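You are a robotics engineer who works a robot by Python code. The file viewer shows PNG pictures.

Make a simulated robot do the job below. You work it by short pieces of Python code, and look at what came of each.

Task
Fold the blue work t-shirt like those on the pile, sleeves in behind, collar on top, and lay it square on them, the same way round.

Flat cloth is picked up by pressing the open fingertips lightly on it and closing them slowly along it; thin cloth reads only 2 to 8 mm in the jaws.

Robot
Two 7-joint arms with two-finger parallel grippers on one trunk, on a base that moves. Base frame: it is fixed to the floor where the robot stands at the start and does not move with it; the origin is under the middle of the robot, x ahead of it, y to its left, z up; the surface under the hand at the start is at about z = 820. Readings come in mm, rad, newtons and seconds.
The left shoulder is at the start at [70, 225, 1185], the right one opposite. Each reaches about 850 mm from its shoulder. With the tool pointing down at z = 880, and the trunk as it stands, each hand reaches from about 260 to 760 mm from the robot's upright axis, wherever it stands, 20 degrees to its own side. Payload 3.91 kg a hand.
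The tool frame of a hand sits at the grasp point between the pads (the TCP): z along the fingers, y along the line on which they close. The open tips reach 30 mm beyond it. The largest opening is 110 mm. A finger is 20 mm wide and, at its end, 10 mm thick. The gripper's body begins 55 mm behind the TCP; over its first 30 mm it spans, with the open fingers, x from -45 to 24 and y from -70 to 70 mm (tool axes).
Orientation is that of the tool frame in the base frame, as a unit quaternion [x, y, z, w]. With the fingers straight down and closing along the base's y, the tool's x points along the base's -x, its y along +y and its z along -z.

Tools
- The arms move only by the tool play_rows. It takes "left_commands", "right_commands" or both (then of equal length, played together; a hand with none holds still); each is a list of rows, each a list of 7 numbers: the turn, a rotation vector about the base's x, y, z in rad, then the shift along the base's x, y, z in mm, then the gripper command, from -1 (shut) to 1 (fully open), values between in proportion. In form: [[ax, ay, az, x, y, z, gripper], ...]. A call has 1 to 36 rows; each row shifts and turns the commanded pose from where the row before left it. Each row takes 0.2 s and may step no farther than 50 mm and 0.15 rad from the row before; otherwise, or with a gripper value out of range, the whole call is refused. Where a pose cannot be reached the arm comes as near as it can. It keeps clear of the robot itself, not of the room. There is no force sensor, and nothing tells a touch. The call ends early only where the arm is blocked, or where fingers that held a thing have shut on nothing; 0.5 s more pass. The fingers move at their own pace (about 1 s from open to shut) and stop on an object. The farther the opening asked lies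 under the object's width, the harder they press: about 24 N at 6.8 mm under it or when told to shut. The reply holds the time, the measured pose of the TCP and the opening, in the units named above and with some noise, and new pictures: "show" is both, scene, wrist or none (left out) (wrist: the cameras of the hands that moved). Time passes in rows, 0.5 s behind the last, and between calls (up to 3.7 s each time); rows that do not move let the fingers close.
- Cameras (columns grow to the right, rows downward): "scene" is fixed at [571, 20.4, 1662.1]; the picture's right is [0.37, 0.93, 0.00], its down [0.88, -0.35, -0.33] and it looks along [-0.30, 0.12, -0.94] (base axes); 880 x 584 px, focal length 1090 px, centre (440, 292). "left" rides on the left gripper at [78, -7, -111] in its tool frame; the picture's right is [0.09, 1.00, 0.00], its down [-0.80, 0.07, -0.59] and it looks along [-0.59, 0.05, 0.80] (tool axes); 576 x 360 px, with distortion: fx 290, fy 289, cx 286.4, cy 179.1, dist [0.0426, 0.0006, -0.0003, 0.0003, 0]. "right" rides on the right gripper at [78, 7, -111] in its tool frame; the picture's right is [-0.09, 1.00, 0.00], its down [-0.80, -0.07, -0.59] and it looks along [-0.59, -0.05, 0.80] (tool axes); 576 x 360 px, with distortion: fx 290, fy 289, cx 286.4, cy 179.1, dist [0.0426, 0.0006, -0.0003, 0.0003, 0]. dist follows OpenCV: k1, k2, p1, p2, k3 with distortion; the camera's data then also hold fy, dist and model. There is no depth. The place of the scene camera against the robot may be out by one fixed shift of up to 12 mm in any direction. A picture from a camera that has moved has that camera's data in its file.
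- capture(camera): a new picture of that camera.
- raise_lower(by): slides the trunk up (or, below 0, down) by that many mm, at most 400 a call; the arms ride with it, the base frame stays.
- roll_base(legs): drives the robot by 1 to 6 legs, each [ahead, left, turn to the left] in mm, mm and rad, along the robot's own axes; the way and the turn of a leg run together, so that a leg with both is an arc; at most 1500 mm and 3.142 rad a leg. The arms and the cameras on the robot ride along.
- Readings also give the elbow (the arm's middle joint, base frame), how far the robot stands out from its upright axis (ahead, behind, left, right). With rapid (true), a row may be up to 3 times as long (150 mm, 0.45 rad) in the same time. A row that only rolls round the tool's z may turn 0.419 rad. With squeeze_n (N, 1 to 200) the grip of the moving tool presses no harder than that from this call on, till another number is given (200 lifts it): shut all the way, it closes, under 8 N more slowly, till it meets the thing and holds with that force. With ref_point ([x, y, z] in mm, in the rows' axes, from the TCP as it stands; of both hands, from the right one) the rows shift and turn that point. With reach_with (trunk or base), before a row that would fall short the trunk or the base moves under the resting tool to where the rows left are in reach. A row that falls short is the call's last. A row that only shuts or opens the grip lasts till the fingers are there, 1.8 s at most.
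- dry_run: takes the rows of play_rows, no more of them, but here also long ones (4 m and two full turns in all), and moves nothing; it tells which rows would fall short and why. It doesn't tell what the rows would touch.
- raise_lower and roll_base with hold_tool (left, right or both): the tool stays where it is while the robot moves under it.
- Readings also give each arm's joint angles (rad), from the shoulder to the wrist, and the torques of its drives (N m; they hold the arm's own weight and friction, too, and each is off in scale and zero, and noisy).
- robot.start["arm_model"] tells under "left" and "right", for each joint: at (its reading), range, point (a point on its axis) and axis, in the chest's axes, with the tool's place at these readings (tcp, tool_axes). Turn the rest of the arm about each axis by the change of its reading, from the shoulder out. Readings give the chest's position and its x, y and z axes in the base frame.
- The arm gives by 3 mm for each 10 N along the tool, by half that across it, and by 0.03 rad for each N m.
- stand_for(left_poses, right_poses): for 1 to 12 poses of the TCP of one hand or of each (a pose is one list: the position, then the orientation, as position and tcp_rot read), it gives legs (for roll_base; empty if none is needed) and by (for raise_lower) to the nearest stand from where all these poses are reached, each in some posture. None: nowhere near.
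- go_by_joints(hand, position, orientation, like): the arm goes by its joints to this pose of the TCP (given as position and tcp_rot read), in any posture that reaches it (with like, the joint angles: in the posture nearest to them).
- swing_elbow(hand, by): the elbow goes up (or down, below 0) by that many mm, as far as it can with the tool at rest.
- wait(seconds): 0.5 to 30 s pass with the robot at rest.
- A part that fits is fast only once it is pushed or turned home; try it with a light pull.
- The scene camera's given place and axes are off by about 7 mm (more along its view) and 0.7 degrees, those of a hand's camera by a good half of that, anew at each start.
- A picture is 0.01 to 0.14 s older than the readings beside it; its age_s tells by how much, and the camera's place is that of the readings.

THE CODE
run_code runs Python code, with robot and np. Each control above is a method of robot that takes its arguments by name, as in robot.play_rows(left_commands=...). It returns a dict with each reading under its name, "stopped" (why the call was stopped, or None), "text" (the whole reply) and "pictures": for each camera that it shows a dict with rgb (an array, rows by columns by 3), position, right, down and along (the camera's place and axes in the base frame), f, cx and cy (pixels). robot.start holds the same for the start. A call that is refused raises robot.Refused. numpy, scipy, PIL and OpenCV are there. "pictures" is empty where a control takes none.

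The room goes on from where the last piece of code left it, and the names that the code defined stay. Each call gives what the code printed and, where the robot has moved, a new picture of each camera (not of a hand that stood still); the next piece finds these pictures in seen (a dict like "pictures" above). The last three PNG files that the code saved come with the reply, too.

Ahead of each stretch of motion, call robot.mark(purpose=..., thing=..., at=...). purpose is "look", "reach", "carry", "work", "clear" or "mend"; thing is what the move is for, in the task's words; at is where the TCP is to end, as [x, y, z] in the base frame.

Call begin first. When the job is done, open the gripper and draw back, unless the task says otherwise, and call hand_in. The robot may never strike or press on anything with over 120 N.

Request:
begin()

```text
The code runs in /workdir/runs/start0.
t: 0.0
left_position: [508.5, 367.9, 1133.9]
left_tcp_rot: [0.0, 1.0, -0.001, 0.0]
left_width: 110.0
left_joint angles: [-0.51, 2.512, 0.494, 1.456, -1.415, 0.806, 2.002]
left_joint torques: [13.25, 6.09, 5.95, -6.07, 0.0, 0.26, 0.07]
left_elbow: [206.0, 394.0, 1393.0]
right_position: [305.4, -35.5, 1161.7]
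right_tcp_rot: [0.0, 1.0, -0.001, -0.001]
right_width: 110.0
right_joint angles: [2.82, 0.398, -1.932, 2.14, -0.995, 1.038, -2.864]
right_joint torques: [7.91, 2.28, 3.59, -6.55, -0.02, 0.03, -0.06]
right_elbow: [166.0, -324.0, 1452.0]
trunk travel left (down, up): [-680.0, 260.0]
robot x, y, heading: [-0.6, 1.4, -0.004]
stands out: [560.0, 260.0, 470.0, 390.0]
chest position: [3.9, 1.3, 1184.9]
chest axes: [[1.0, 0.0, -0.0033], [0.0, 1.0, -0.0011], [0.0033, 0.0011, 1.0]]
at 0 s; pictures: scene, right, left
```

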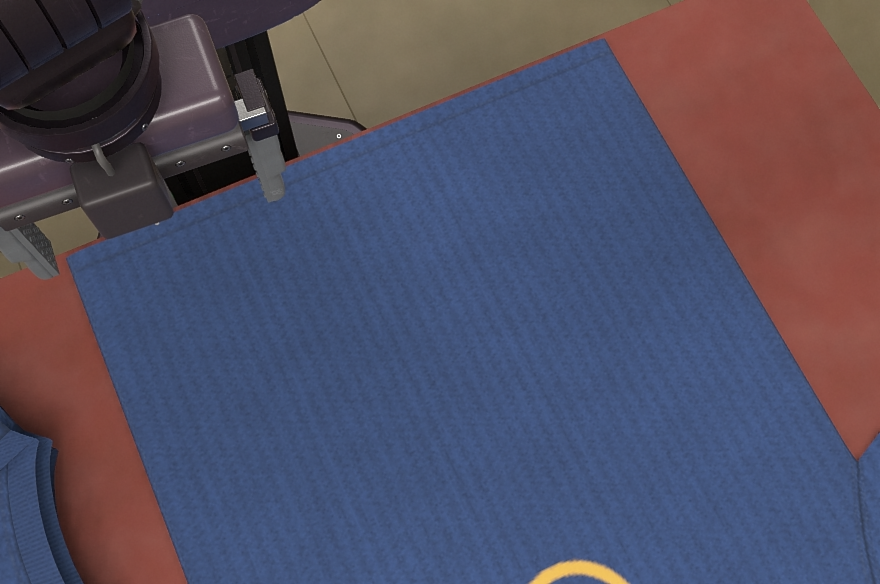

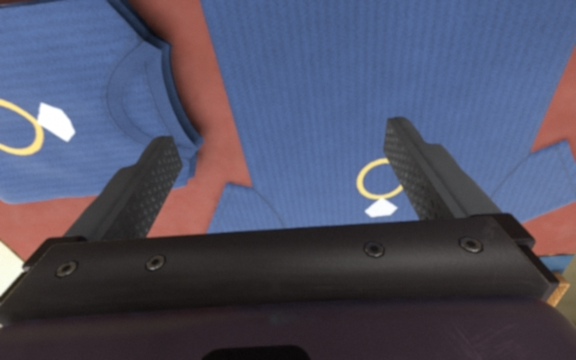

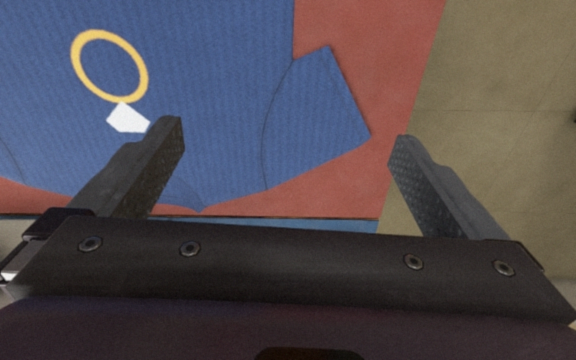

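```python
import cv2, json
from PIL import Image
S=robot.start
print(S.keys())
for k,v in S['pictures'].items():
    print(k,{a:(b if a!='rgb' else b.shape) for a,b in v.items()})
print(S['arm_model'])
print(S['text'] if 'text' in S else '')
```

```text
dict_keys(['stopped', 'text', 't', 'left_position', 'left_tcp_rot', 'left_width', 'left_joint angles', 'left_joint torques', 'left_elbow', 'right_position', 'right_tcp_rot', 'right_width', 'right_joint angles', 'right_joint torques', 'right_elbow', 'trunk travel left (down, up)', 'robot x, y, heading', 'stands out', 'chest position', 'chest axes', 'pictures', 'arm_model'])
scene {'position': array([ 571. ,   20.4, 1662.1]), 'right': array([0.3665, 0.9304, 0.    ]), 'down': array([ 0.8791, -0.3463, -0.3275]), 'along': array([-0.3047,  0.12  , -0.9449]), 'f': 1089.8, 'cx': 440.0, 'cy': 292.0, 'age_s': 0.036, 'rgb': (584, 880, 3)}
right {'position': array([ 226.5,  -29.6, 1274.6]), 'right': array([ 0.0887,  0.9961, -0.0023]), 'down': array([ 0.8025, -0.0701,  0.5924]), 'along': array([ 0.5899, -0.0545, -0.8056]), 'f': 290.0, 'cx': 286.4, 'cy': 179.1, 'fy': 289.0, 'dist': array([ 0.0426,  0.0006, -0.0003,  0.0003,  0.    ]), 'model': 'radial', 'age_s': 0.042, 'rgb': (360, 576, 3)}
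left {'position': array([ 430.6,  360.7, 1246.4]), 'right': array([-0.0876,  0.9961, -0.0021]), 'down': array([0.8012, 0.0717, 0.594 ]), 'along': array([ 0.5919,  0.0504, -0.8044]), 'f': 290.0, 'cx': 286.4, 'cy': 179.1, 'fy': 289.0, 'dist': array([ 0.0426,  0.0006, -0.0003,  0.0003,  0.    ]), 'model': 'radial', 'age_s': 0.054, 'rgb': (360, 576, 3)}
{'left': {'at': [-0.50946, 2.5117, 0.4934, 1.45526, -1.41581, 0.80582, 2.00259], 'range': [[-1.15192, 2.96706], [-0.40143, 2.56563], [-2.56563, 2.56563], [0.03491, 2.51327], [-1.46608, 1.46608], [-2.00713, 2.00713], [-3.00197, 3.00197]], 'point': [[66.1, 153.7, 0.6], [66.1, 223.7, 0.7], [101.3, 276.7, 64.3], [201.7, 392.5, 209.2], [476.7, 316.1, 195.0], [499.7, 365.3, 143.3], [500.0, 365.4, 88.3]], 'axis': [[0.0, -1.0, -0.0011], [0.8746, 0.0005, -0.4848], [-0.3918, -0.5883, -0.7074], [0.1628, 0.7124, -0.6826], [-0.2847, -0.6285, -0.7238], [-0.9082, 0.4184, -0.0061], [-0.007, -0.0008, 1.0]], 'slides': [False, False, False, False, False, False, False], 'tcp': [501.0, 365.5, -46.7], 'tool_axes': [[-1.0, 0.0, -0.007], [0.0, 1.0, 0.0008], [0.007, 0.0008, -1.0]]}, 'right': {'at': [2.82045, 0.39724, -1.93138, 2.14012, -0.99519, 1.03812, -2.86356], 'range': [[-1.15192, 2.96706], [-0.40143, 2.56563], [-2.56563, 2.56563], [0.03491, 2.51327], [-1.46608, 1.46608], [-2.00713, 2.00713], [-3.00197, 3.00197]], 'point': [[66.1, -156.3, 0.2], [66.1, -226.3, 0.2], [92.0, -261.2, 79.0], [161.5, -325.4, 267.5], [234.5, -56.0, 206.6], [296.8, -38.2, 168.8], [297.1, -38.2, 113.8]], 'axis': [[0.0, -1.0, -0.0011], [0.9499, 0.0003, -0.3124], [0.2881, -0.3879, 0.8755], [-0.8462, 0.3248, 0.4224], [0.4843, 0.1382, 0.8639], [-0.2741, 0.9617, -0.0002], [0.0048, 0.0011, -1.0]], 'slides': [False, False, False, False, False, False, False], 'tcp': [297.7, -38.0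, -21.2], 'tool_axes': [[-1.0, 0.0004, -0.0048], [0.0004, 1.0, 0.0011], [0.0048, 0.0011, -1.0]]}}
t: 0.0
left_position: [508.5, 367.9, 1133.9]
left_tcp_rot: [0.0, 1.0, -0.001, 0.0]
left_width: 110.0
left_joint angles: [-0.51, 2.512, 0.494, 1.456, -1.415, 0.806, 2.002]
left_joint torques: [13.25, 6.09, 5.95, -6.07, 0.0, 0.26, 0.07]
left_elbow: [206.0, 394.0, 1393.0]
right_position: [305.4, -35.5, 1161.7]
right_tcp_rot: [0.0, 1.0, -0.001, -0.001]
right_width: 110.0
right_joint angles: [2.82, 0.398, -1.932, 2.14, -0.995, 1.038, -2.864]
right_joint torques: [7.91, 2.28, 3.59, -6.55, -0.02, 0.03, -0.06]
right_elbow: [166.0, -324.0, 1452.0]
trunk travel left (down, up): [-680.0, 260.0]
robot x, y, heading: [-0.6, 1.4, -0.004]
stands out: [560.0, 260.0, 470.0, 390.0]
chest position: [3.9, 1.3, 1184.9]
chest axes: [[1.0, 0.0, -0.0033], [0.0, 1.0, -0.0011], [0.0033, 0.0011, 1.0]]
at 0 s; pictures: none, as the robot has not moved
```

```python
def proj(c,P):
    P=np.asarray(P,float); d=P-c['position']
    z=d@c['along']; x=(d@c['right'])/z; y=(d@c['down'])/z
    if 'dist' in c:
        k1,k2,p1,p2,k3=c['dist']; r2=x*x+y*y
        g=1+k1*r2+k2*r2**2+k3*r2**3
        x,y=x*g+2*p1*x*y+p2*(r2+2*x*x), y*g+p1*(r2+2*y*y)+2*p2*x*y
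    u=c['f']*x+c['cx']; v=c.get('fy',c['f'])*y+c['cy']
    u=np.where(z>1,u,-1e4); v=np.where(z>1,v,-1e4)
    return np.stack([u,v],-1)
def ray(c,u,v):
    x=(u-c['cx'])/c['f']; y=(v-c['cy'])/c.get('fy',c['f'])
    if 'dist' in c:
        K=np.array([[c['f'],0,c['cx']],[0,c['fy'],c['cy']],[0,0,1]])
        x,y=cv2.undistortPoints(np.array([[[u,v]]],float),K,np.array(c['dist']))[0,0]
    d=c['along']+x*c['right']+y*c['down']; return d/np.linalg.norm(d)
def hit(c,u,v,z=820):
    d=ray(c,u,v); return c['position']+d*(z-c['position'][2])/d[2]
def ortho(c,z=820,xr=(150,1150),yr=(-700,800),s=0.8,grid=True):
    # picture: up = +x, left = +y
    xs=np.arange(xr[1],xr[0],-1/s); ys=np.arange(yr[1],yr[0],-1/s)
    X,Y=np.meshgrid(xs,ys,indexing='ij')
    uv=proj(c,np.stack([X,Y,np.full_like(X,z)],-1)).astype(np.float32)
    im=cv2.remap(np.ascontiguousarray(c['rgb']),uv[...,0],uv[...,1],cv2.INTER_CUBIC)
    if grid:
        st=100 if s<1.5 else 50
        ov=im.copy()
        for x in range(int(np.ceil(xr[0]/st))*st,xr[1],st):
            r=int((xr[1]-x)*s); cv2.line(ov,(0,r),(im.shape[1],r),(255,255,255),1); cv2.putText(im,str(x),(2,r-2),0,0.4,(0,255,0),1);cv2.putText(ov,str(x),(2,r-2),0,0.4,(0,255,0),1)
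        for y in range(int(np.ceil(yr[0]/st))*st,yr[1],st):
            q=int((yr[1]-y)*s); cv2.line(ov,(q,0),(q,im.shape[0]),(255,255,255),1); cv2.putText(im,str(y),(q+2,12),0,0.4,(0,255,0),1);cv2.putText(ov,str(y),(q+2,12),0,0.4,(0,255,0),1)
        im=cv2.addWeighted(im,0.75,ov,0.25,0)
    return im
def save(im,n): Image.fromarray(im).save(n)
P0=S['pictures']
for k in P0: save(ortho(P0[k]),f'o_{k}.png')
```

```text
at 0 s; pictures: o_scene.png, o_right.png, o_left.png
```

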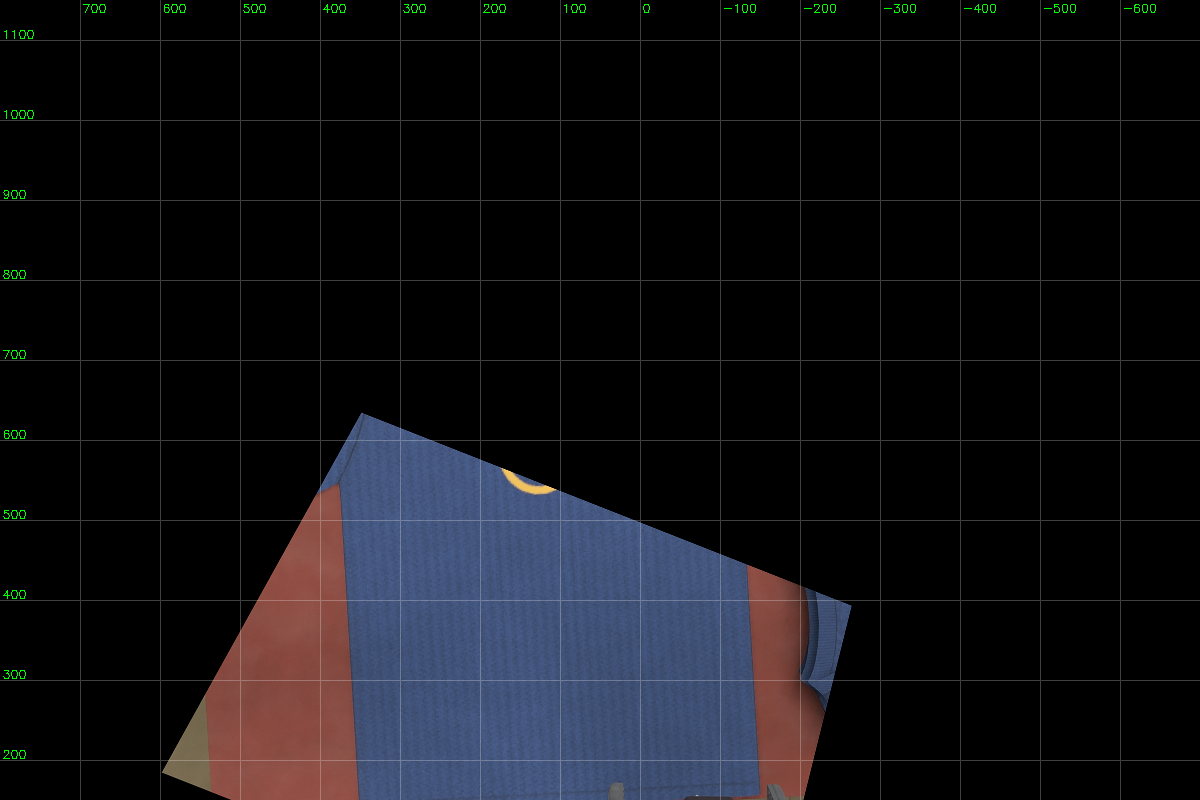

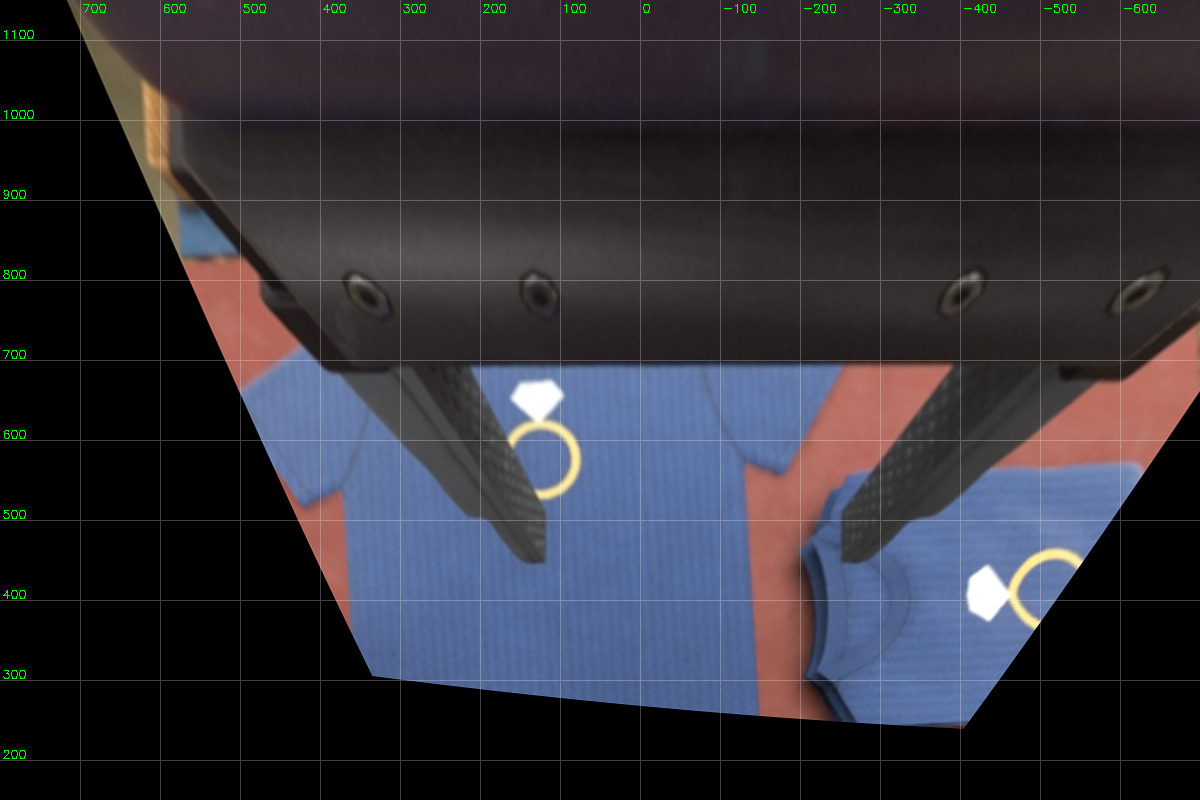

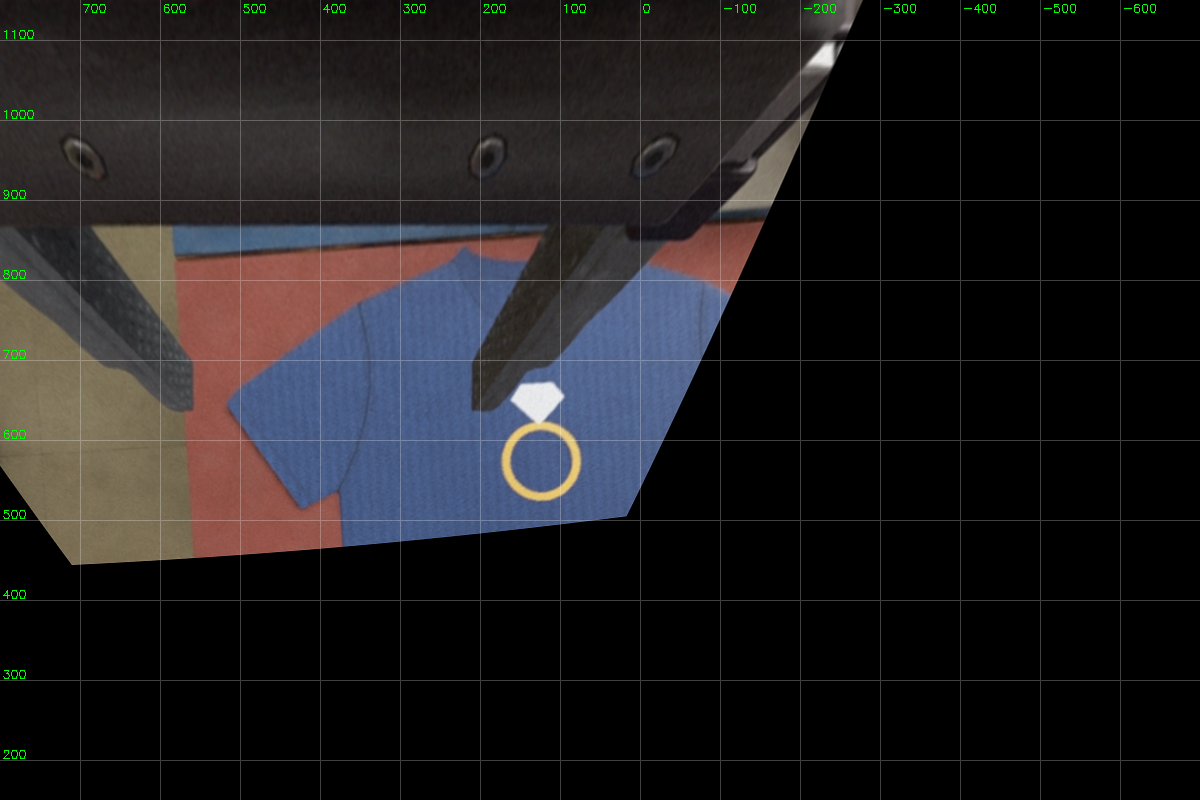

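```python
def zoom(c,box,k=4,gain=1.0):
    im=c['rgb'][box[1]:box[3],box[0]:box[2]].astype(float)
    im=np.clip((im-im.mean((0,1)))*gain+im.mean((0,1)),0,255).astype(np.uint8)
    return cv2.resize(im,None,fx=k,fy=k,interpolation=cv2.INTER_CUBIC)
def avg(cam,n=6):
    cs=[robot.capture(camera=cam)['pictures'][cam] for i in range(n)]
    c=dict(cs[-1]); c['rgb']=np.mean([a['rgb'] for a in cs],0).astype(np.uint8); return c
cl=avg('left'); cr=avg('right'); cs=avg('scene',2)
save(zoom(cl,(0,90,300,240),4,2),'a.png')
save(zoom(cr,(0,0,260,250),4,1.5),'b.png')
save(zoom(cs,(0,380,200,584),4,1.5),'c.png')
```

```text
at 0 s; pictures: a.png, b.png, c.png
```

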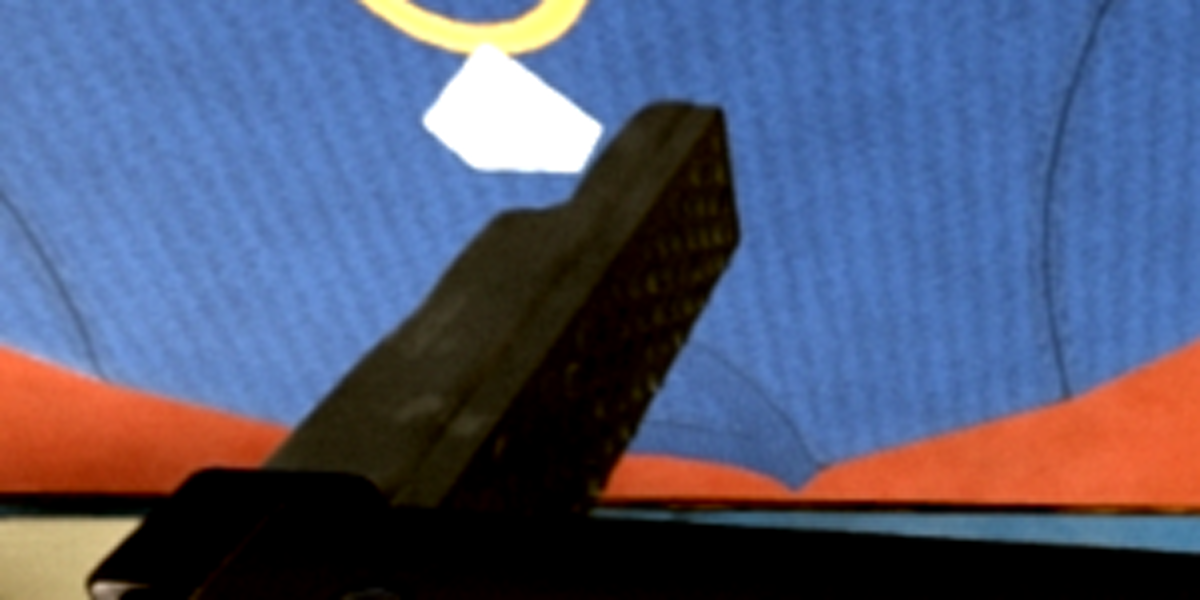

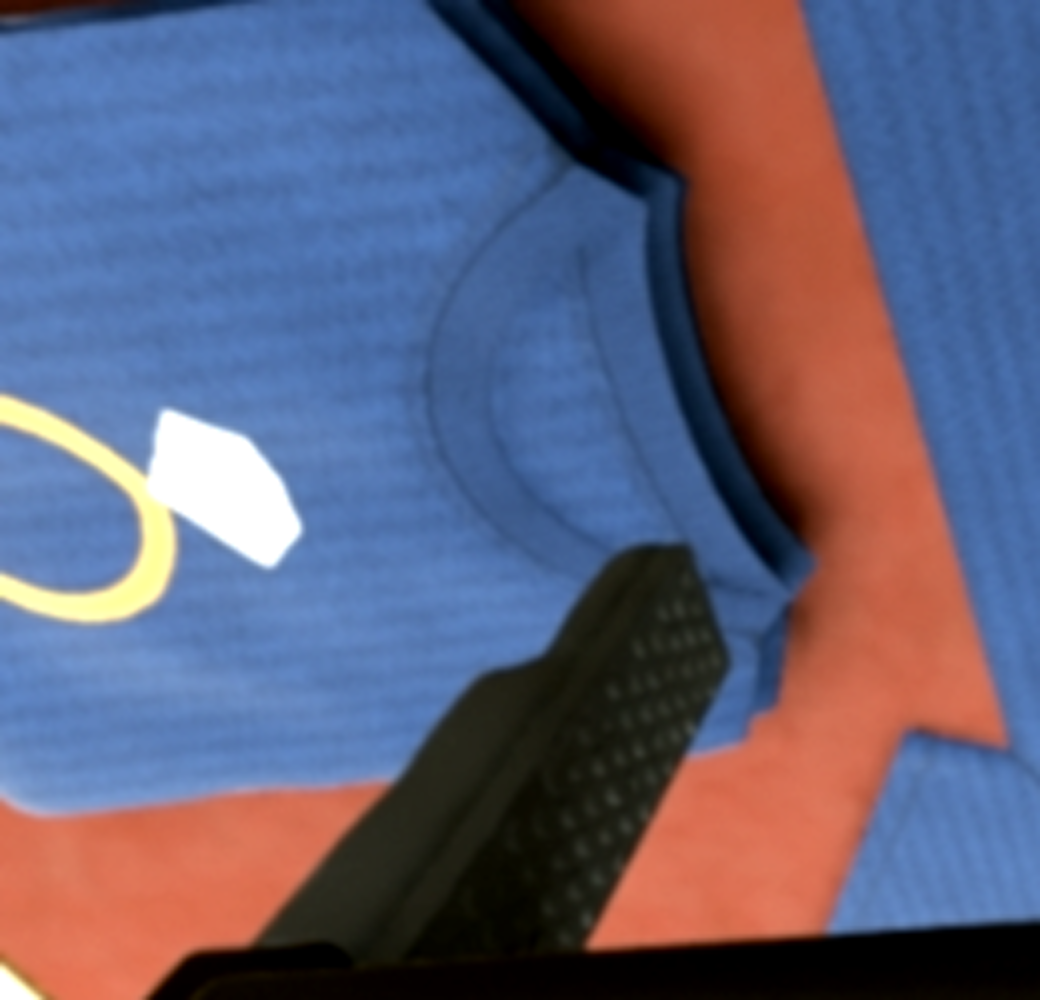

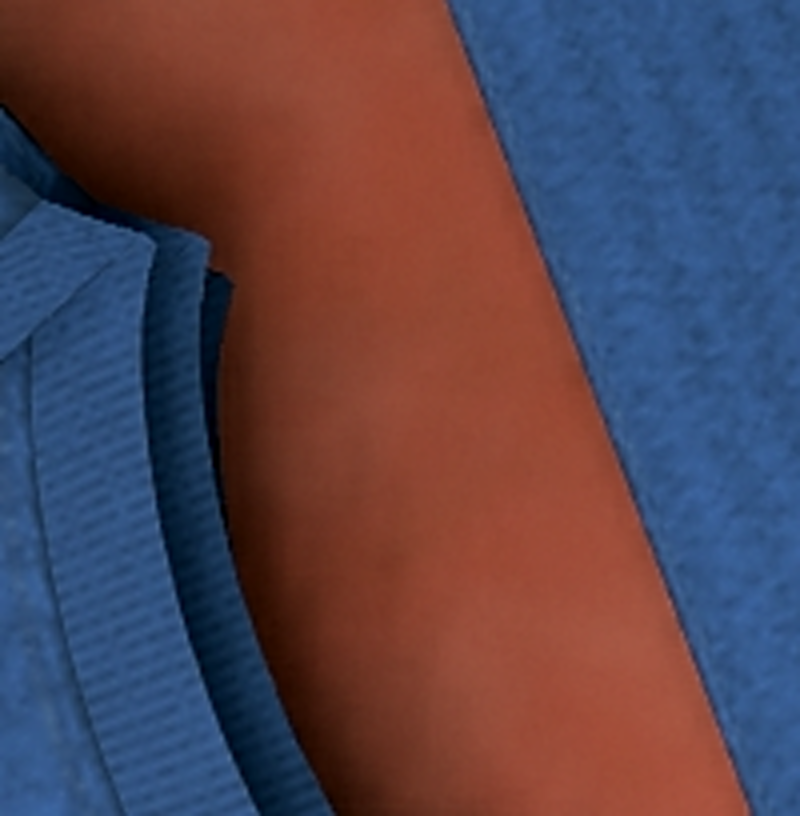

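```python
save(ortho(cr,z=870,xr=(200,620),yr=(-650,-130),s=2.2),'a.png')
save(ortho(cl,z=820,xr=(440,900),yr=(-120,600),s=1.6),'b.png')
save(ortho(cs,z=820,xr=(80,650),yr=(-280,600),s=1.5),'c.png')
```

```text
at 0 s; pictures: a.png, b.png, c.png
```

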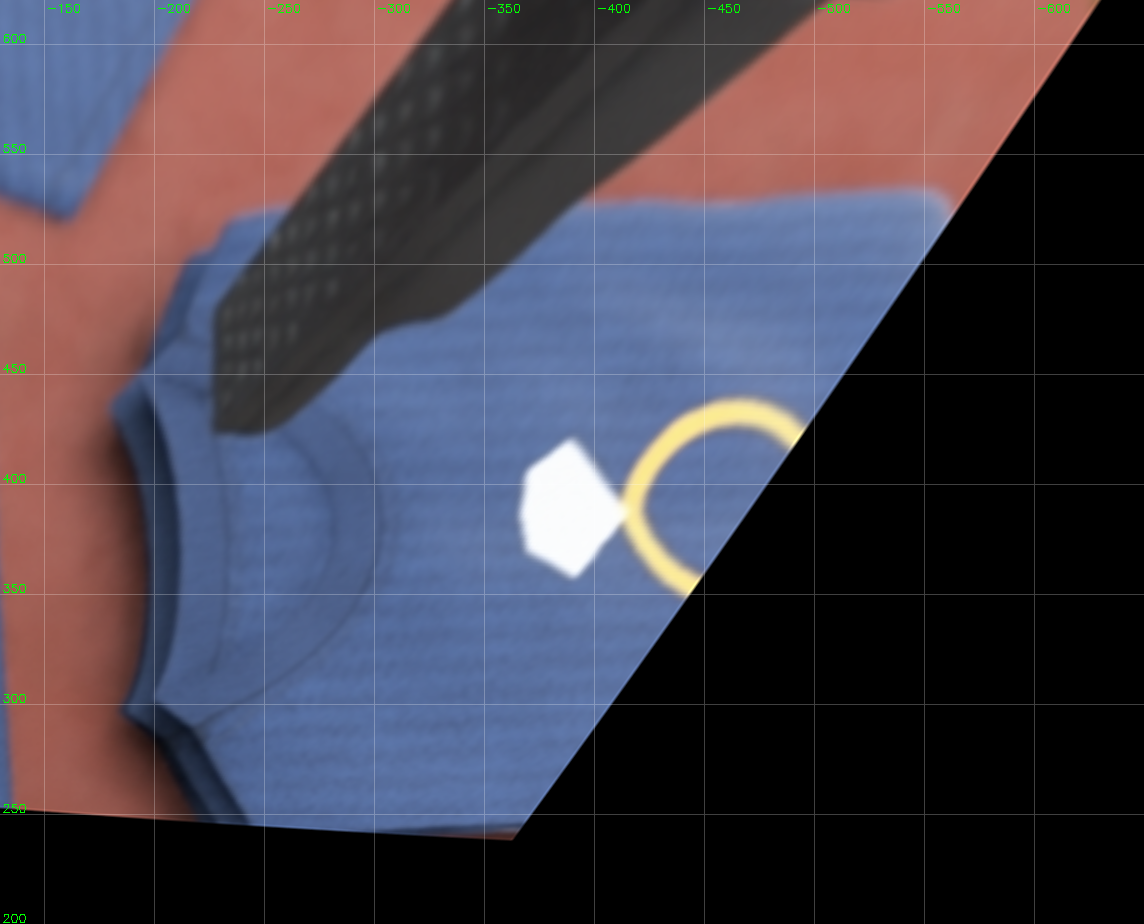

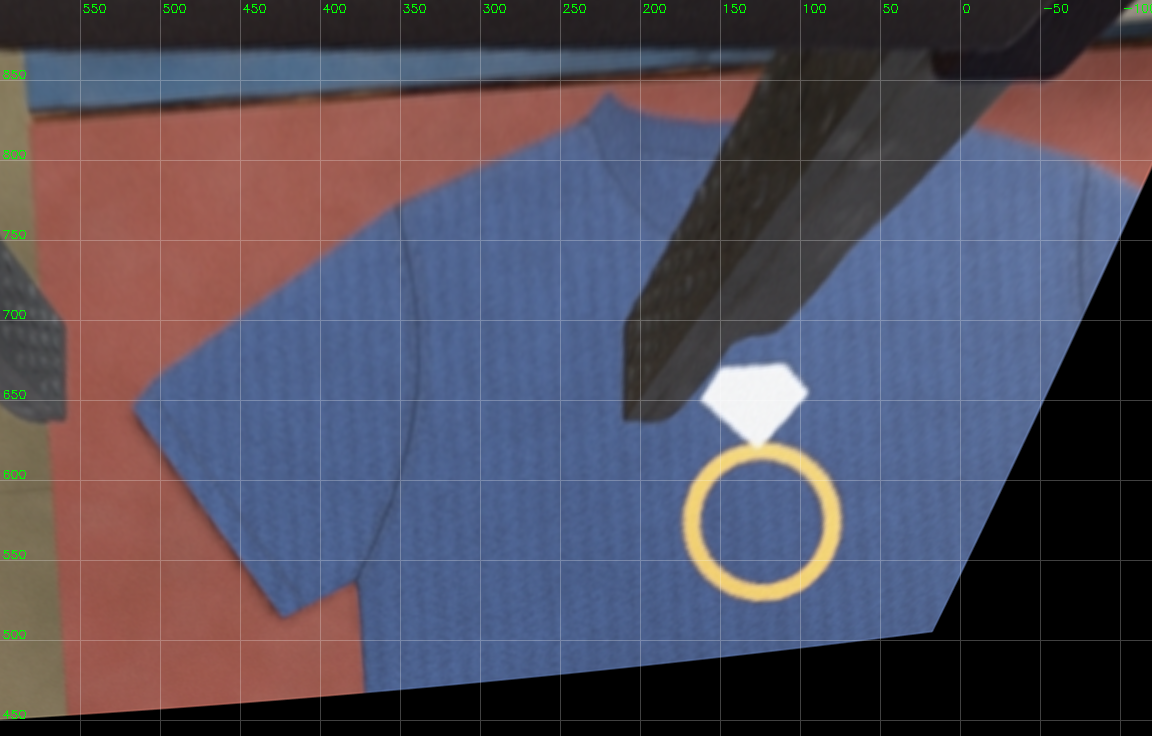

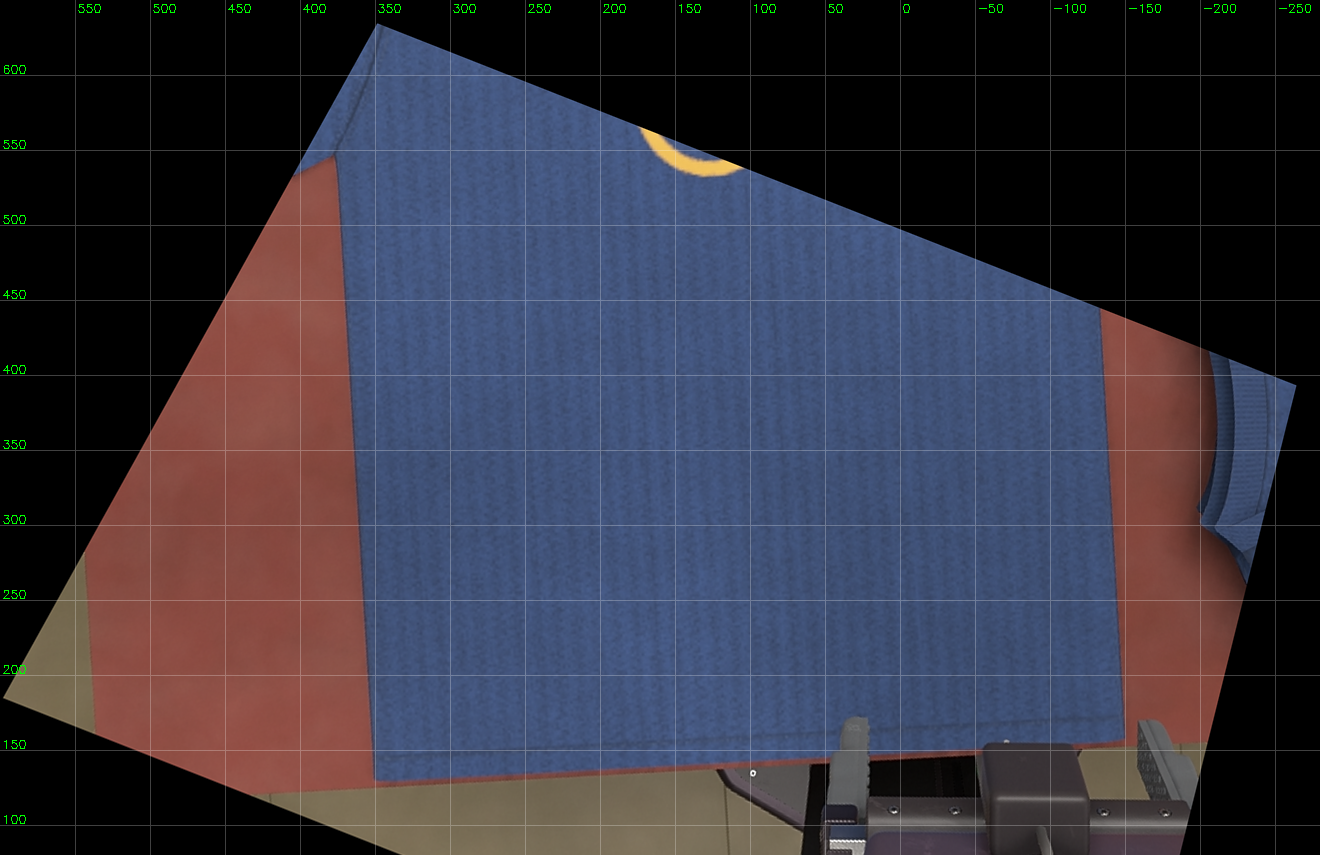

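```python
from scipy.spatial.transform import Rotation as Rot, Slerp
from scipy.optimize import least_squares
AM=S['arm_model']
def rv(a,t):
    a=np.asarray(a,float); a=a/np.linalg.norm(a)
    K=np.array([[0,-a[2],a[1]],[a[2],0,-a[0]],[-a[1],a[0],0]])
    return np.eye(3)+np.sin(t)*K+(1-np.cos(t))*K@K
def fk(h,q):
    m=AM[h]; R=np.eye(3); t=np.zeros(3); pts=[]
    for i in range(7):
        p=np.array(m['point'][i]); pts.append(R@p+t)
        Ri=rv(m['axis'][i],q[i]-m['at'][i]); t=t+R@(p-Ri@p); R=R@Ri
    return R@np.array(m['tcp'])+t, R@np.array(m['tool_axes']).T, pts
def Rz(d): return Rot.from_euler('z',d,degrees=True).as_matrix()
def Ry(d): return Rot.from_euler('y',d,degrees=True).as_matrix()
def Rx(d): return Rot.from_euler('x',d,degrees=True).as_matrix()
D0=np.diag([-1.,1,-1])
def ik(h,p,R,st,q0=None,n=1,marg=0.03):
    # st=(x,y,heading deg,chest z)
    C=Rz(st[2]); pc=C.T@(np.array(p,float)-[st[0]+4,st[1],st[3]]); Rc=C.T@R
    lo,hi=np.array(AM[h]['range']).T; lo=lo+marg; hi=hi-marg
    best=None; rng=np.random.default_rng(0)
    for k in range(n):
        qs=np.clip(q0 if (q0 is not None and k==0) else (AM[h]['at'] if k==0 else rng.uniform(lo,hi)),lo+1e-3,hi-1e-3)
        def f(q):
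            a,b,_=fk(h,q); return np.r_[a-pc,200*Rot.from_matrix(b@Rc.T).as_rotvec(),0.3*(q-qs)]
        r=least_squares(f,qs,bounds=(lo,hi),max_nfev=60)
        e=np.linalg.norm(r.fun[:6]); el=fk(h,r.x)[2][3]
        if best is None or e<best[0]-0.5: best=(e,r.x,C@el+[st[0],st[1],st[3]])
        if e<1: break
    return best
np.set_printoptions(precision=2,suppress=True,linewidth=150)
A0=3.15
H0=np.array([143.,101]); eu=np.array([np.cos(np.radians(A0)),np.sin(np.radians(A0))]); ev=np.array([-eu[1],eu[0]])
def sh(u,v): return H0+u*eu+v*ev
print(sh(35,146),sh(640,146),sh(705,80),sh(525,385),sh(413,252),sh(0,-252))
for st in [(0,30,45,1185),(0,0,45,1185),(0,60,55,1185),(0,30,60,1185),(0,0,30,1185),(0,60,35,1185),(0,30,45,1130)]:
    o=[]
    for tilt in (0,10,20,30,40):
        e,q,el=ik('right',np.r_[sh(640,146),850],Rz(A0)@Ry(-tilt)@D0,st,n=4); o.append(round(e))
    o2=[]
    for tilt in (0,15):
        e,q,el=ik('left',np.r_[sh(35,146),850],Rz(A0)@Ry(tilt)@D0,st,n=4); o2.append((round(e),q,el))
    print(st,o,o2)
```

```text
[169.92 248.7 ] [774.01 281.95] [842.54 219.62] [646.05 514.27] [541.53 375.31] [ 156.85 -150.62]
(0, 30, 45, 1185) [40, 15, 0, 0, 0] [(0, array([ 2.08,  0.05, -2.27,  2.27, -0.75,  0.03,  2.88]), array([  77.54,  424.43, 1322.5 ])), (0, array([ 2.14, -0.11, -2.33,  2.1 , -0.68,  0.41,  2.87]), array([ 103.57,  382.9 , 1334.74]))]
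(0, 0, 45, 1185) [51, 26, 2, 0, 0] [(0, array([ 1.99,  0.22, -2.24,  2.25, -0.88,  0.  ,  2.73]), array([  47.32,  434.86, 1296.45])), (0, array([ 2.2 , -0.11, -2.43,  2.09, -0.59,  0.43,  2.82]), array([  96.24,  348.77, 1348.54]))]
(0, 60, 55, 1185) [11, 0, 0, 0, 0] [(0, array([ 2.12, -0.19, -2.18,  2.16, -0.7 ,  0.11,  2.89]), array([  60.48,  408.63, 1328.42])), (0, array([ 2.15, -0.33, -2.22,  1.98, -0.68,  0.48,  2.87]), array([  82.87,  374.45, 1330.07]))]
(0, 30, 60, 1185) [11, 0, 0, 0, 0] [(0, array([ 2.15, -0.2 , -2.22,  2.1 , -0.65,  0.16,  2.76]), array([  30.76,  377.11, 1334.03])), (0, array([ 2.15, -0.35, -2.24,  1.91, -0.7 ,  0.52,  2.73]), array([  59.18,  346.63, 1327.96]))]
(0, 0, 30, 1185) [88, 64, 43, 25, 12] [(0, array([ 1.86,  0.6 , -2.19,  2.42, -1.09, -0.16,  2.8 ]), array([  82.2 ,  487.01, 1248.25])), (0, array([ 2.17,  0.2 , -2.51,  2.28, -0.67,  0.29,  2.89]), array([ 140.51,  394.36, 1341.22]))]
(0, 60, 35, 1185) [53, 28, 4, 0, 0] [(0, array([ 1.67,  0.34, -1.96,  2.34, -1.24, -0.18,  2.97]), array([ 114.87,  513.82, 1207.65])), (0, array([ 1.97,  0.11, -2.21,  2.2 , -0.91,  0.27,  2.97]), array([ 146.14,  455.71, 1292.2 ]))]
(0, 30, 45, 1130) [37, 11, 0, 0, 0] [(0, array([ 2.1 ,  0.21, -2.07,  2.33, -0.95,  0.15,  2.87]), array([  39.62,  451.44, 1274.37])), (0, array([ 2.36, -0.08, -2.29,  2.18, -0.59,  0.56,  2.93]), array([  71.03,  360.61, 1333.79]))]
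at 0 s; pictures: none, as the robot has not moved
```

```python
last=S
def pose(h,r=None):
    r=r or last; return np.array(r[h+'_position'],float),Rot.from_quat(r[h+'_tcp_rot']).as_matrix()
def rows_between(start,wps):
    p,R=start; out=[]
    for w in wps:
        out.append(list(Rot.from_matrix(w[1]@R.T).as_rotvec())+list(np.array(w[0])-p)+[float(w[2]) if len(w)>2 else 1.0]); p,R=np.array(w[0],float),w[1]
    return [[float(x) for x in r] for r in out]
def torobot(p,R,st):
    C=Rz(st[2]).T; return C@(np.array(p,float)-[st[0],st[1],st[3]-1185]), C@R
def dry(L=None,Rr=None):
    kw={}
    if L: kw['left_commands']=rows_between(pose('left'),L)
    if Rr: kw['right_commands']=rows_between(pose('right'),Rr)
    r=robot.dry_run(**kw); print(r['text']); return r
st1=(0,45,52,1185)
RL=Rz(A0)@Ry(0)@D0; RR=Rz(A0)@Ry(-17)@D0
gl=np.r_[sh(35,146),850]; gr=np.r_[sh(640,146),850]
l0=torobot(gl,RL,st1); r0=torobot(gr,RR,st1); print(l0[0],r0[0])
def pair(mid,yaw,tilt,z,half=302,tR=-17,tL=0):
    # line from left to right hand at angle yaw; tilt about that line
    e=Rz(yaw)@[1,0,0]; m=np.r_[mid,z]
    return (m-half*e,Rz(yaw)@Rx(tilt)@Ry(tL)@D0),(m+half*e,Rz(yaw)@Rx(tilt)@Ry(tR)@D0)
m0=(l0[0]+r0[0])[:2]/2; y0=A0-52
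seq=[pair(m0,y0,0,930),pair(m0,y0,0,850),pair(m0,y0,0,950),pair(m0+[0,70],y0-12,10,1050),pair(m0+[20,150],y0-28,25,1130),pair([560,0],-90,40,1190),
     pair([760,0],-90,60,1170),pair([600,0],-90,50,1020),pair([420,0],-90,45,840),pair([230,0],-90,40,660)]
print(seq[-3][0][1][:,2])
r=dry([s[0] for s in seq],[s[1] for s in seq])
```

```text
[265.14  -8.49 850.  ] [ 663.25 -464.05  850.  ]
[ 0.77  0.   -0.64]
left hand would fall short: row 1, 2, 3, 4 (row 1: joint 1, 2 at its end (1 is at the shoulder); short by 125.0 mm and 0.209 rad; another posture of the arm reaches the last pose; with reach_with the robot looks for a place from which the rows are in reach)
right hand would fall short: row 1, 2, 3, 4, 5, 10 (row 1: joint 3, 7 at its end (1 is at the shoulder); short by 408.0 mm and 0.611 rad; another posture of the arm reaches the last pose; with reach_with the robot looks for a place from which the rows are in reach)
at 0 s; pictures: scene
```

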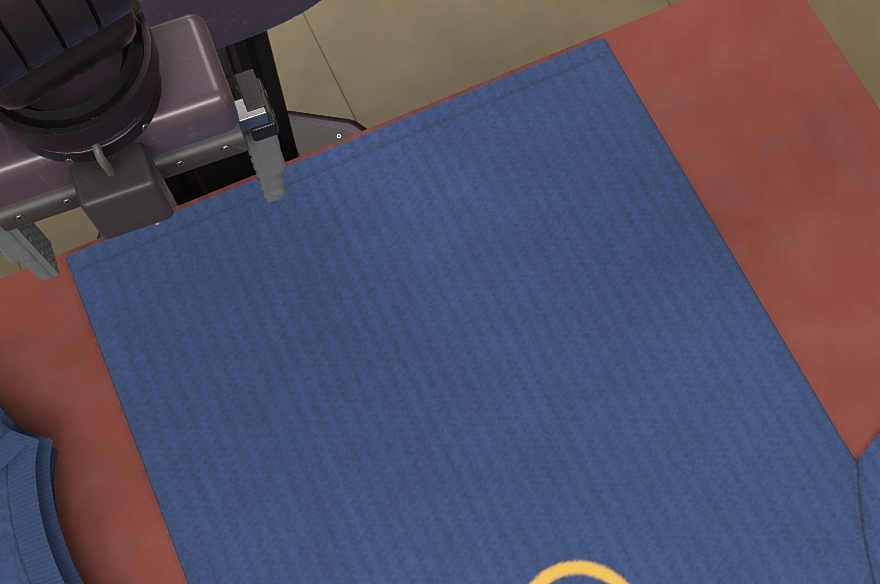

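```python
import time
def jac(h,q):
    m=AM[h]; R=np.eye(3); t=np.zeros(3); P=[];A=[]
    for i in range(7):
        p=np.array(m['point'][i]); a=np.array(m['axis'][i]); P.append(R@p+t); A.append(R@a)
        Ri=rv(a,q[i]-m['at'][i]); t=t+R@(p-Ri@p); R=R@Ri
    tcp=R@np.array(m['tcp'])+t; A=np.array(A);P=np.array(P)
    return tcp,R@np.array(m['tool_axes']).T,np.r_[np.cross(A,tcp-P).T,200*A.T],P
def track(h,q,pc,Rc,it=40):
    lo,hi=np.array(AM[h]['range']).T; q=np.array(q,float)
    for k in range(it):
        a,b,J,P=jac(h,q); e=np.r_[pc-a,200*Rot.from_matrix(Rc@b.T).as_rotvec()]
        g=(np.exp(-(q-lo)/0.15)-np.exp(-(hi-q)/0.15))*0.15
        free=np.ones(7,bool)
        for _ in range(3):
            Jf=J*free; Jp=Jf.T@np.linalg.inv(Jf@Jf.T+25*np.eye(6))
            dq=Jp@e+((np.eye(7)-Jp@Jf)@(g*free))*(k<it-8)
            bad=((q<=lo+1e-4)&(dq<0))|((q>=hi-1e-4)&(dq>0))
            if not (bad&free).any(): break
            free&=~bad
        dq*=min(1,0.25/max(1e-9,np.abs(dq).max())); q=np.clip(q+dq,lo,hi)
    a,b,J,P=jac(h,q); e=np.r_[pc-a,200*Rot.from_matrix(Rc@b.T).as_rotvec()]
    return np.linalg.norm(e),q,P[3],np.minimum(q-lo,hi-q).min()
def dense(wps,step=60):
    out=[wps[0][:2]]
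    for a,b in zip(wps[:-1],wps[1:]):
        n=max(1,int(np.ceil(max(np.linalg.norm(b[0]-a[0])/step,Rot.from_matrix(b[1]@a[1].T).magnitude()/0.2))))
        s=Slerp([0,1],Rot.from_matrix([a[1],b[1]]))
        out+=[(a[0]+(b[0]-a[0])*k/n,s(k/n).as_matrix()) for k in range(1,n+1)]
    return out
CH=np.array([4,1,1185.])
def families(h,wps,n=30):
    rng=np.random.default_rng(1); lo,hi=np.array(AM[h]['range']).T; sols=[]
    for k in range(n):
        e,q,el,m=track(h,rng.uniform(lo,hi),wps[0][0]-CH,wps[0][1],70)
        if e<2 and all(np.abs(q-s).max()>0.5 for s in sols): sols.append(q)
    for q in sols:
        q0=q; E=[];M=[]
        for p,R in dense(wps):
            e,q,el,m=track(h,q,p-CH,R,16); E.append(e);M.append(m)
        print(h,'start',q0,'end',q,'maxerr %.0f at %d/%d minmarg %.2f'%(max(E),np.argmax(E),len(E),min(M)),'elbow',jac(h,q0)[3][3]+CH,el+CH)
FL=np.diag([-1.,-1,1])
t=time.time()
for h,i in (('left',0),('right',1)):
    for flip in (0,1):
        print('flip',flip); families(h,[(s[i][0],s[i][1]@FL if flip else s[i][1]) for s in seq],20)
print(time.time()-t)
```

```text
flip 0
left start [ 2.    0.13 -1.85  2.24 -1.14  0.21  2.82] end [ 0.47  1.21 -2.19  1.95  1.02 -0.58 -0.43] maxerr 0 at 20/33 minmarg 0.10 elbow [ 344.5   244.35 1306.79] [ 115.42  499.18 1071.84]
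flip 1
left start [ 2.09  0.1  -1.91  2.25 -1.03  0.24 -0.3 ] end [ 1.01  1.14 -2.57  1.99  0.54 -0.79 -3.  ] maxerr 57 at 32/33 minmarg 0.00 elbow [ 333.67  237.   1329.65] [ 177.32  492.16 1100.1 ]
flip 0
right start [ 1.64  0.6  -1.83  0.59 -1.3  -0.01  2.43] end [-0.65  0.87 -0.84  1.95  1.03 -0.59  2.05] maxerr 107 at 9/29 minmarg 0.00 elbow [ 327.93 -379.38 1199.02] [ -42.52 -444.56 1012.95]
right start [ 1.79  0.03  2.16  0.85  0.9   0.51 -1.8 ] end [ 0.93 -0.19  2.57  1.9   1.47 -1.78 -2.45] maxerr 48 at 24/29 minmarg 0.00 elbow [ 364.74 -251.46 1239.13] [ 297.8  -179.61  994.13]
right start [ 0.85  0.35  0.14  1.01 -0.3  -1.65  0.8 ] end [-0.64  0.88 -0.86  1.95  1.04 -0.6   2.06] maxerr 30 at 8/29 minmarg 0.00 elbow [ 293.86 -331.72 1014.77] [ -40.12 -445.8  1012.98]
flip 1
right start [ 1.66  0.6  -1.88  0.6  -1.29  0.02 -0.69] end [ 0.29  1.   -2.02  1.9   1.39 -0.92 -0.78] maxerr 0 at 23/29 minmarg 0.08 elbow [ 327.93 -379.1  1201.78] [ 112.27 -468.23 1013.07]
right start [1.81 0.04 2.21 0.87 0.86 0.54 1.29] end [ 0.93 -0.19  2.57  1.9   1.47 -1.78  0.7 ] maxerr 49 at 24/29 minmarg 0.00 elbow [ 363.7  -252.37 1244.13] [ 297.84 -179.53  994.2 ]
right start [ 1.05  0.24 -0.    0.71  1.15 -1.5   2.64] end [-0.4  -0.4   0.21  2.14  1.35 -1.2   3.  ] maxerr 137 at 28/29 minmarg 0.00 elbow [ 333.36 -295.98 1058.18] [ -20.29 -111.65  921.83]
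right start [ 1.45  0.05  1.18  0.52  1.37 -0.3   1.96] end [ 0.93 -0.19  2.57  1.9   1.47 -1.78  0.7 ] maxerr 49 at 24/29 minmarg 0.00 elbow [ 367.75 -258.98 1158.96] [ 297.84 -179.53  994.2 ]
2.918586254119873
at 0 s; pictures: none, as the robot has not moved
```

```python
pr,Rr0=pose('right')
mid=(np.array([480,-280,1080.]),Rz(66)@D0)
r=dry(None,[mid]+[(s[1][0],s[1][1]@FL) for s in seq])
```

```text
right hand would fall short: row 1, 2, 3, 4, 5, 6, 7, 8, 9, 10, 11 (row 1: joint 1, 7 at its end (1 is at the shoulder); short by 278.0 mm and 1.03 rad; another posture of the arm reaches the last pose; with reach_with the robot looks for a place from which the rows are in reach)
at 0 s; pictures: scene
```

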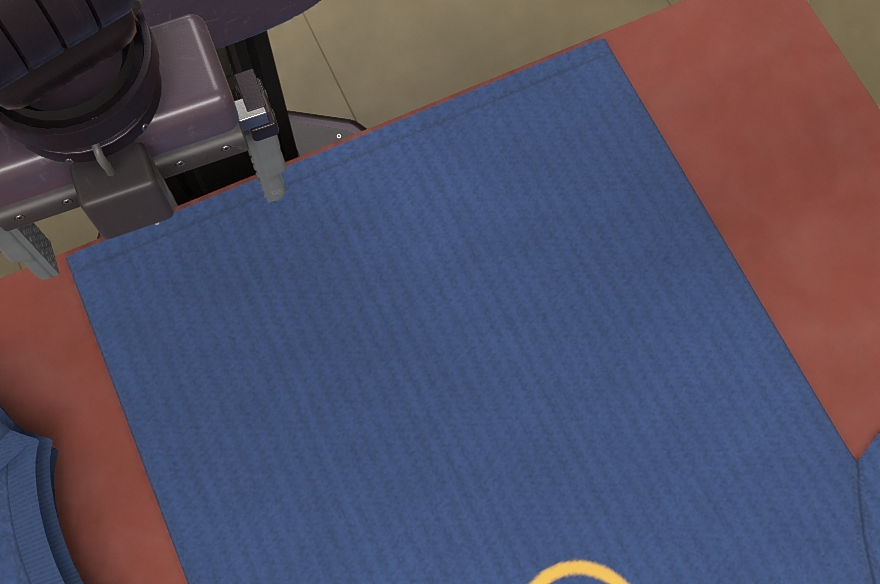

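```python
mid=(np.array([480,-280,1080.]),Rz(-115)@D0)
r=dry(None,[mid]+[(s[1][0],s[1][1]@FL) for s in seq])
```

```text
every row is in reach
at 0 s; pictures: scene
```

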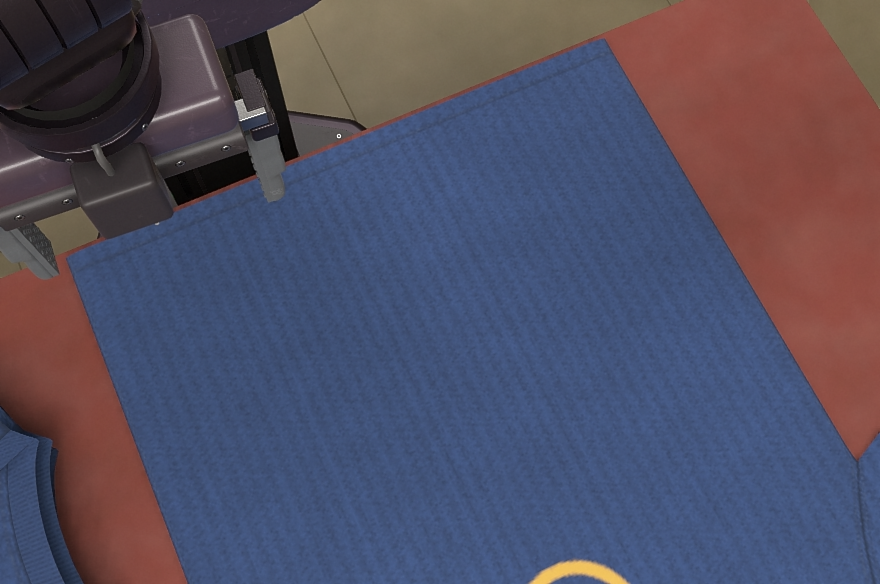

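```python
def leg_to(x,y,hd):
    cx,cy,ch=last['robot x, y, heading']; th=np.radians(hd)-ch
    d=Rz(-np.degrees(ch+th/2))[:2,:2]@[x-cx,y-cy]; s=np.sinc(th/2/np.pi)
    return [float(d[0]/s),float(d[1]/s),float(th)]
robot.mark(purpose='reach',thing='blue t-shirt, hem and shoulder on its left fold line',at=[float(v) for v in gr])
last=robot.roll_base(legs=[leg_to(-2,45,52)]); print(last['text'])
```

```text
t: 2.9
left_position: [17.1, 670.5, 1134.2]
left_tcp_rot: [-0.442, 0.897, -0.001, 0.0]
left_width: 110.0
left_joint angles: [-0.51, 2.513, 0.494, 1.454, -1.417, 0.808, 2.002]
left_joint torques: [13.25, 5.29, 5.5, -6.4, -0.04, 0.2, 0.05]
left_elbow: [-188.0, 447.0, 1393.0]
right_position: [213.4, 263.7, 1161.8]
right_tcp_rot: [-0.442, 0.897, -0.002, -0.001]
right_width: 110.0
right_joint angles: [2.82, 0.398, -1.932, 2.14, -0.997, 1.04, -2.864]
right_joint torques: [7.33, 1.52, 3.75, -6.6, 0.06, 0.04, -0.01]
right_elbow: [357.0, -22.0, 1452.0]
trunk travel left (down, up): [-680.0, 260.0]
robot x, y, heading: [-1.6, 41.8, 0.913]
stands out: [560.0, 260.0, 470.0, 390.0]
chest position: [0.6, 47.2, 1184.9]
chest axes: [[0.6087, 0.7934, -0.0034], [-0.7934, 0.6087, -0.0005], [0.0016, 0.003, 1.0]]
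at 3 s; pictures: scene, right, left
```

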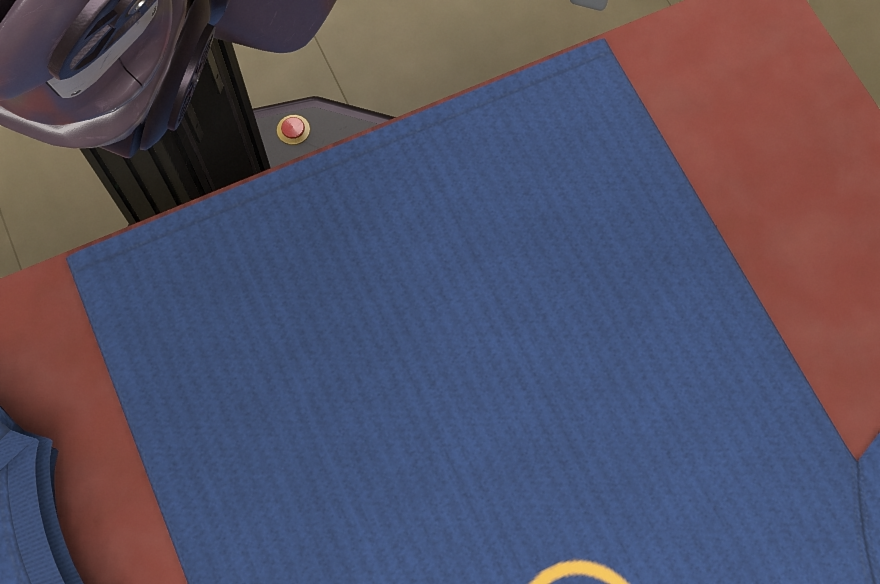

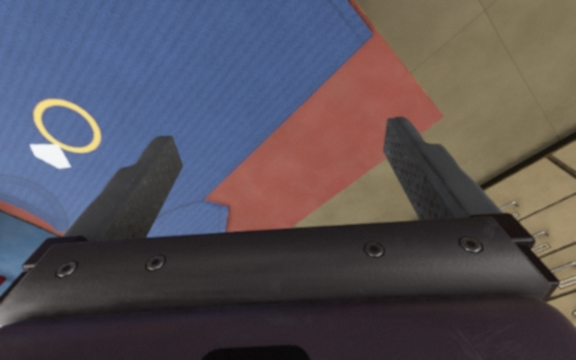

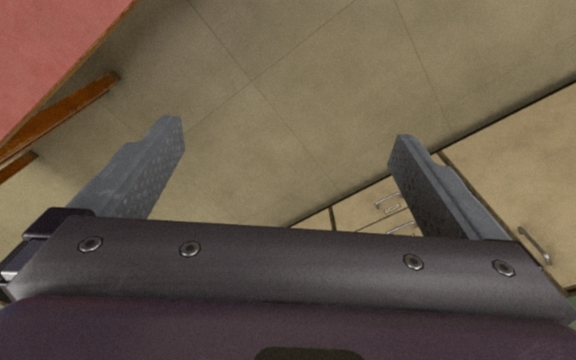

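```python
print(hit(seen['left'],113,80,0),hit(seen['left'],36,155,0))
def tri(obs):
    A=np.zeros((3,3));b=np.zeros(3)
    for c,u,v in obs:
        d=ray(c,u,v); M=np.eye(3)-np.outer(d,d); A+=M; b+=M@c['position']
    p=np.linalg.solve(A,b); return p,[np.round(proj(c,p)-[u,v],1) for c,u,v in obs]
def white(c,box):
    im=c['rgb'][box[1]:box[3],box[0]:box[2]].astype(float); m=im.min(2)>175
    ys,xs=np.nonzero(m); return xs.mean()+box[0],ys.mean()+box[1]
r2=seen['right']
o=[(cl,*white(cl,(90,90,160,145))),(cr,*white(cr,(355,195,405,222))),(r2,*white(r2,(20,135,80,175)))]
print(tri(o))
save(ortho(r2,z=820,xr=(50,950),yr=(-100,650),s=1.2),'a.png')
```

```text
[805.58 549.17   0.  ] [1425.53  595.53    0.  ]
(array([649.36, 127.74, 824.25]), [array([-1.6,  0.9]), array([0.1, 0.8]), array([ 2.7, -0.7])])
at 3 s; pictures: a.png
```

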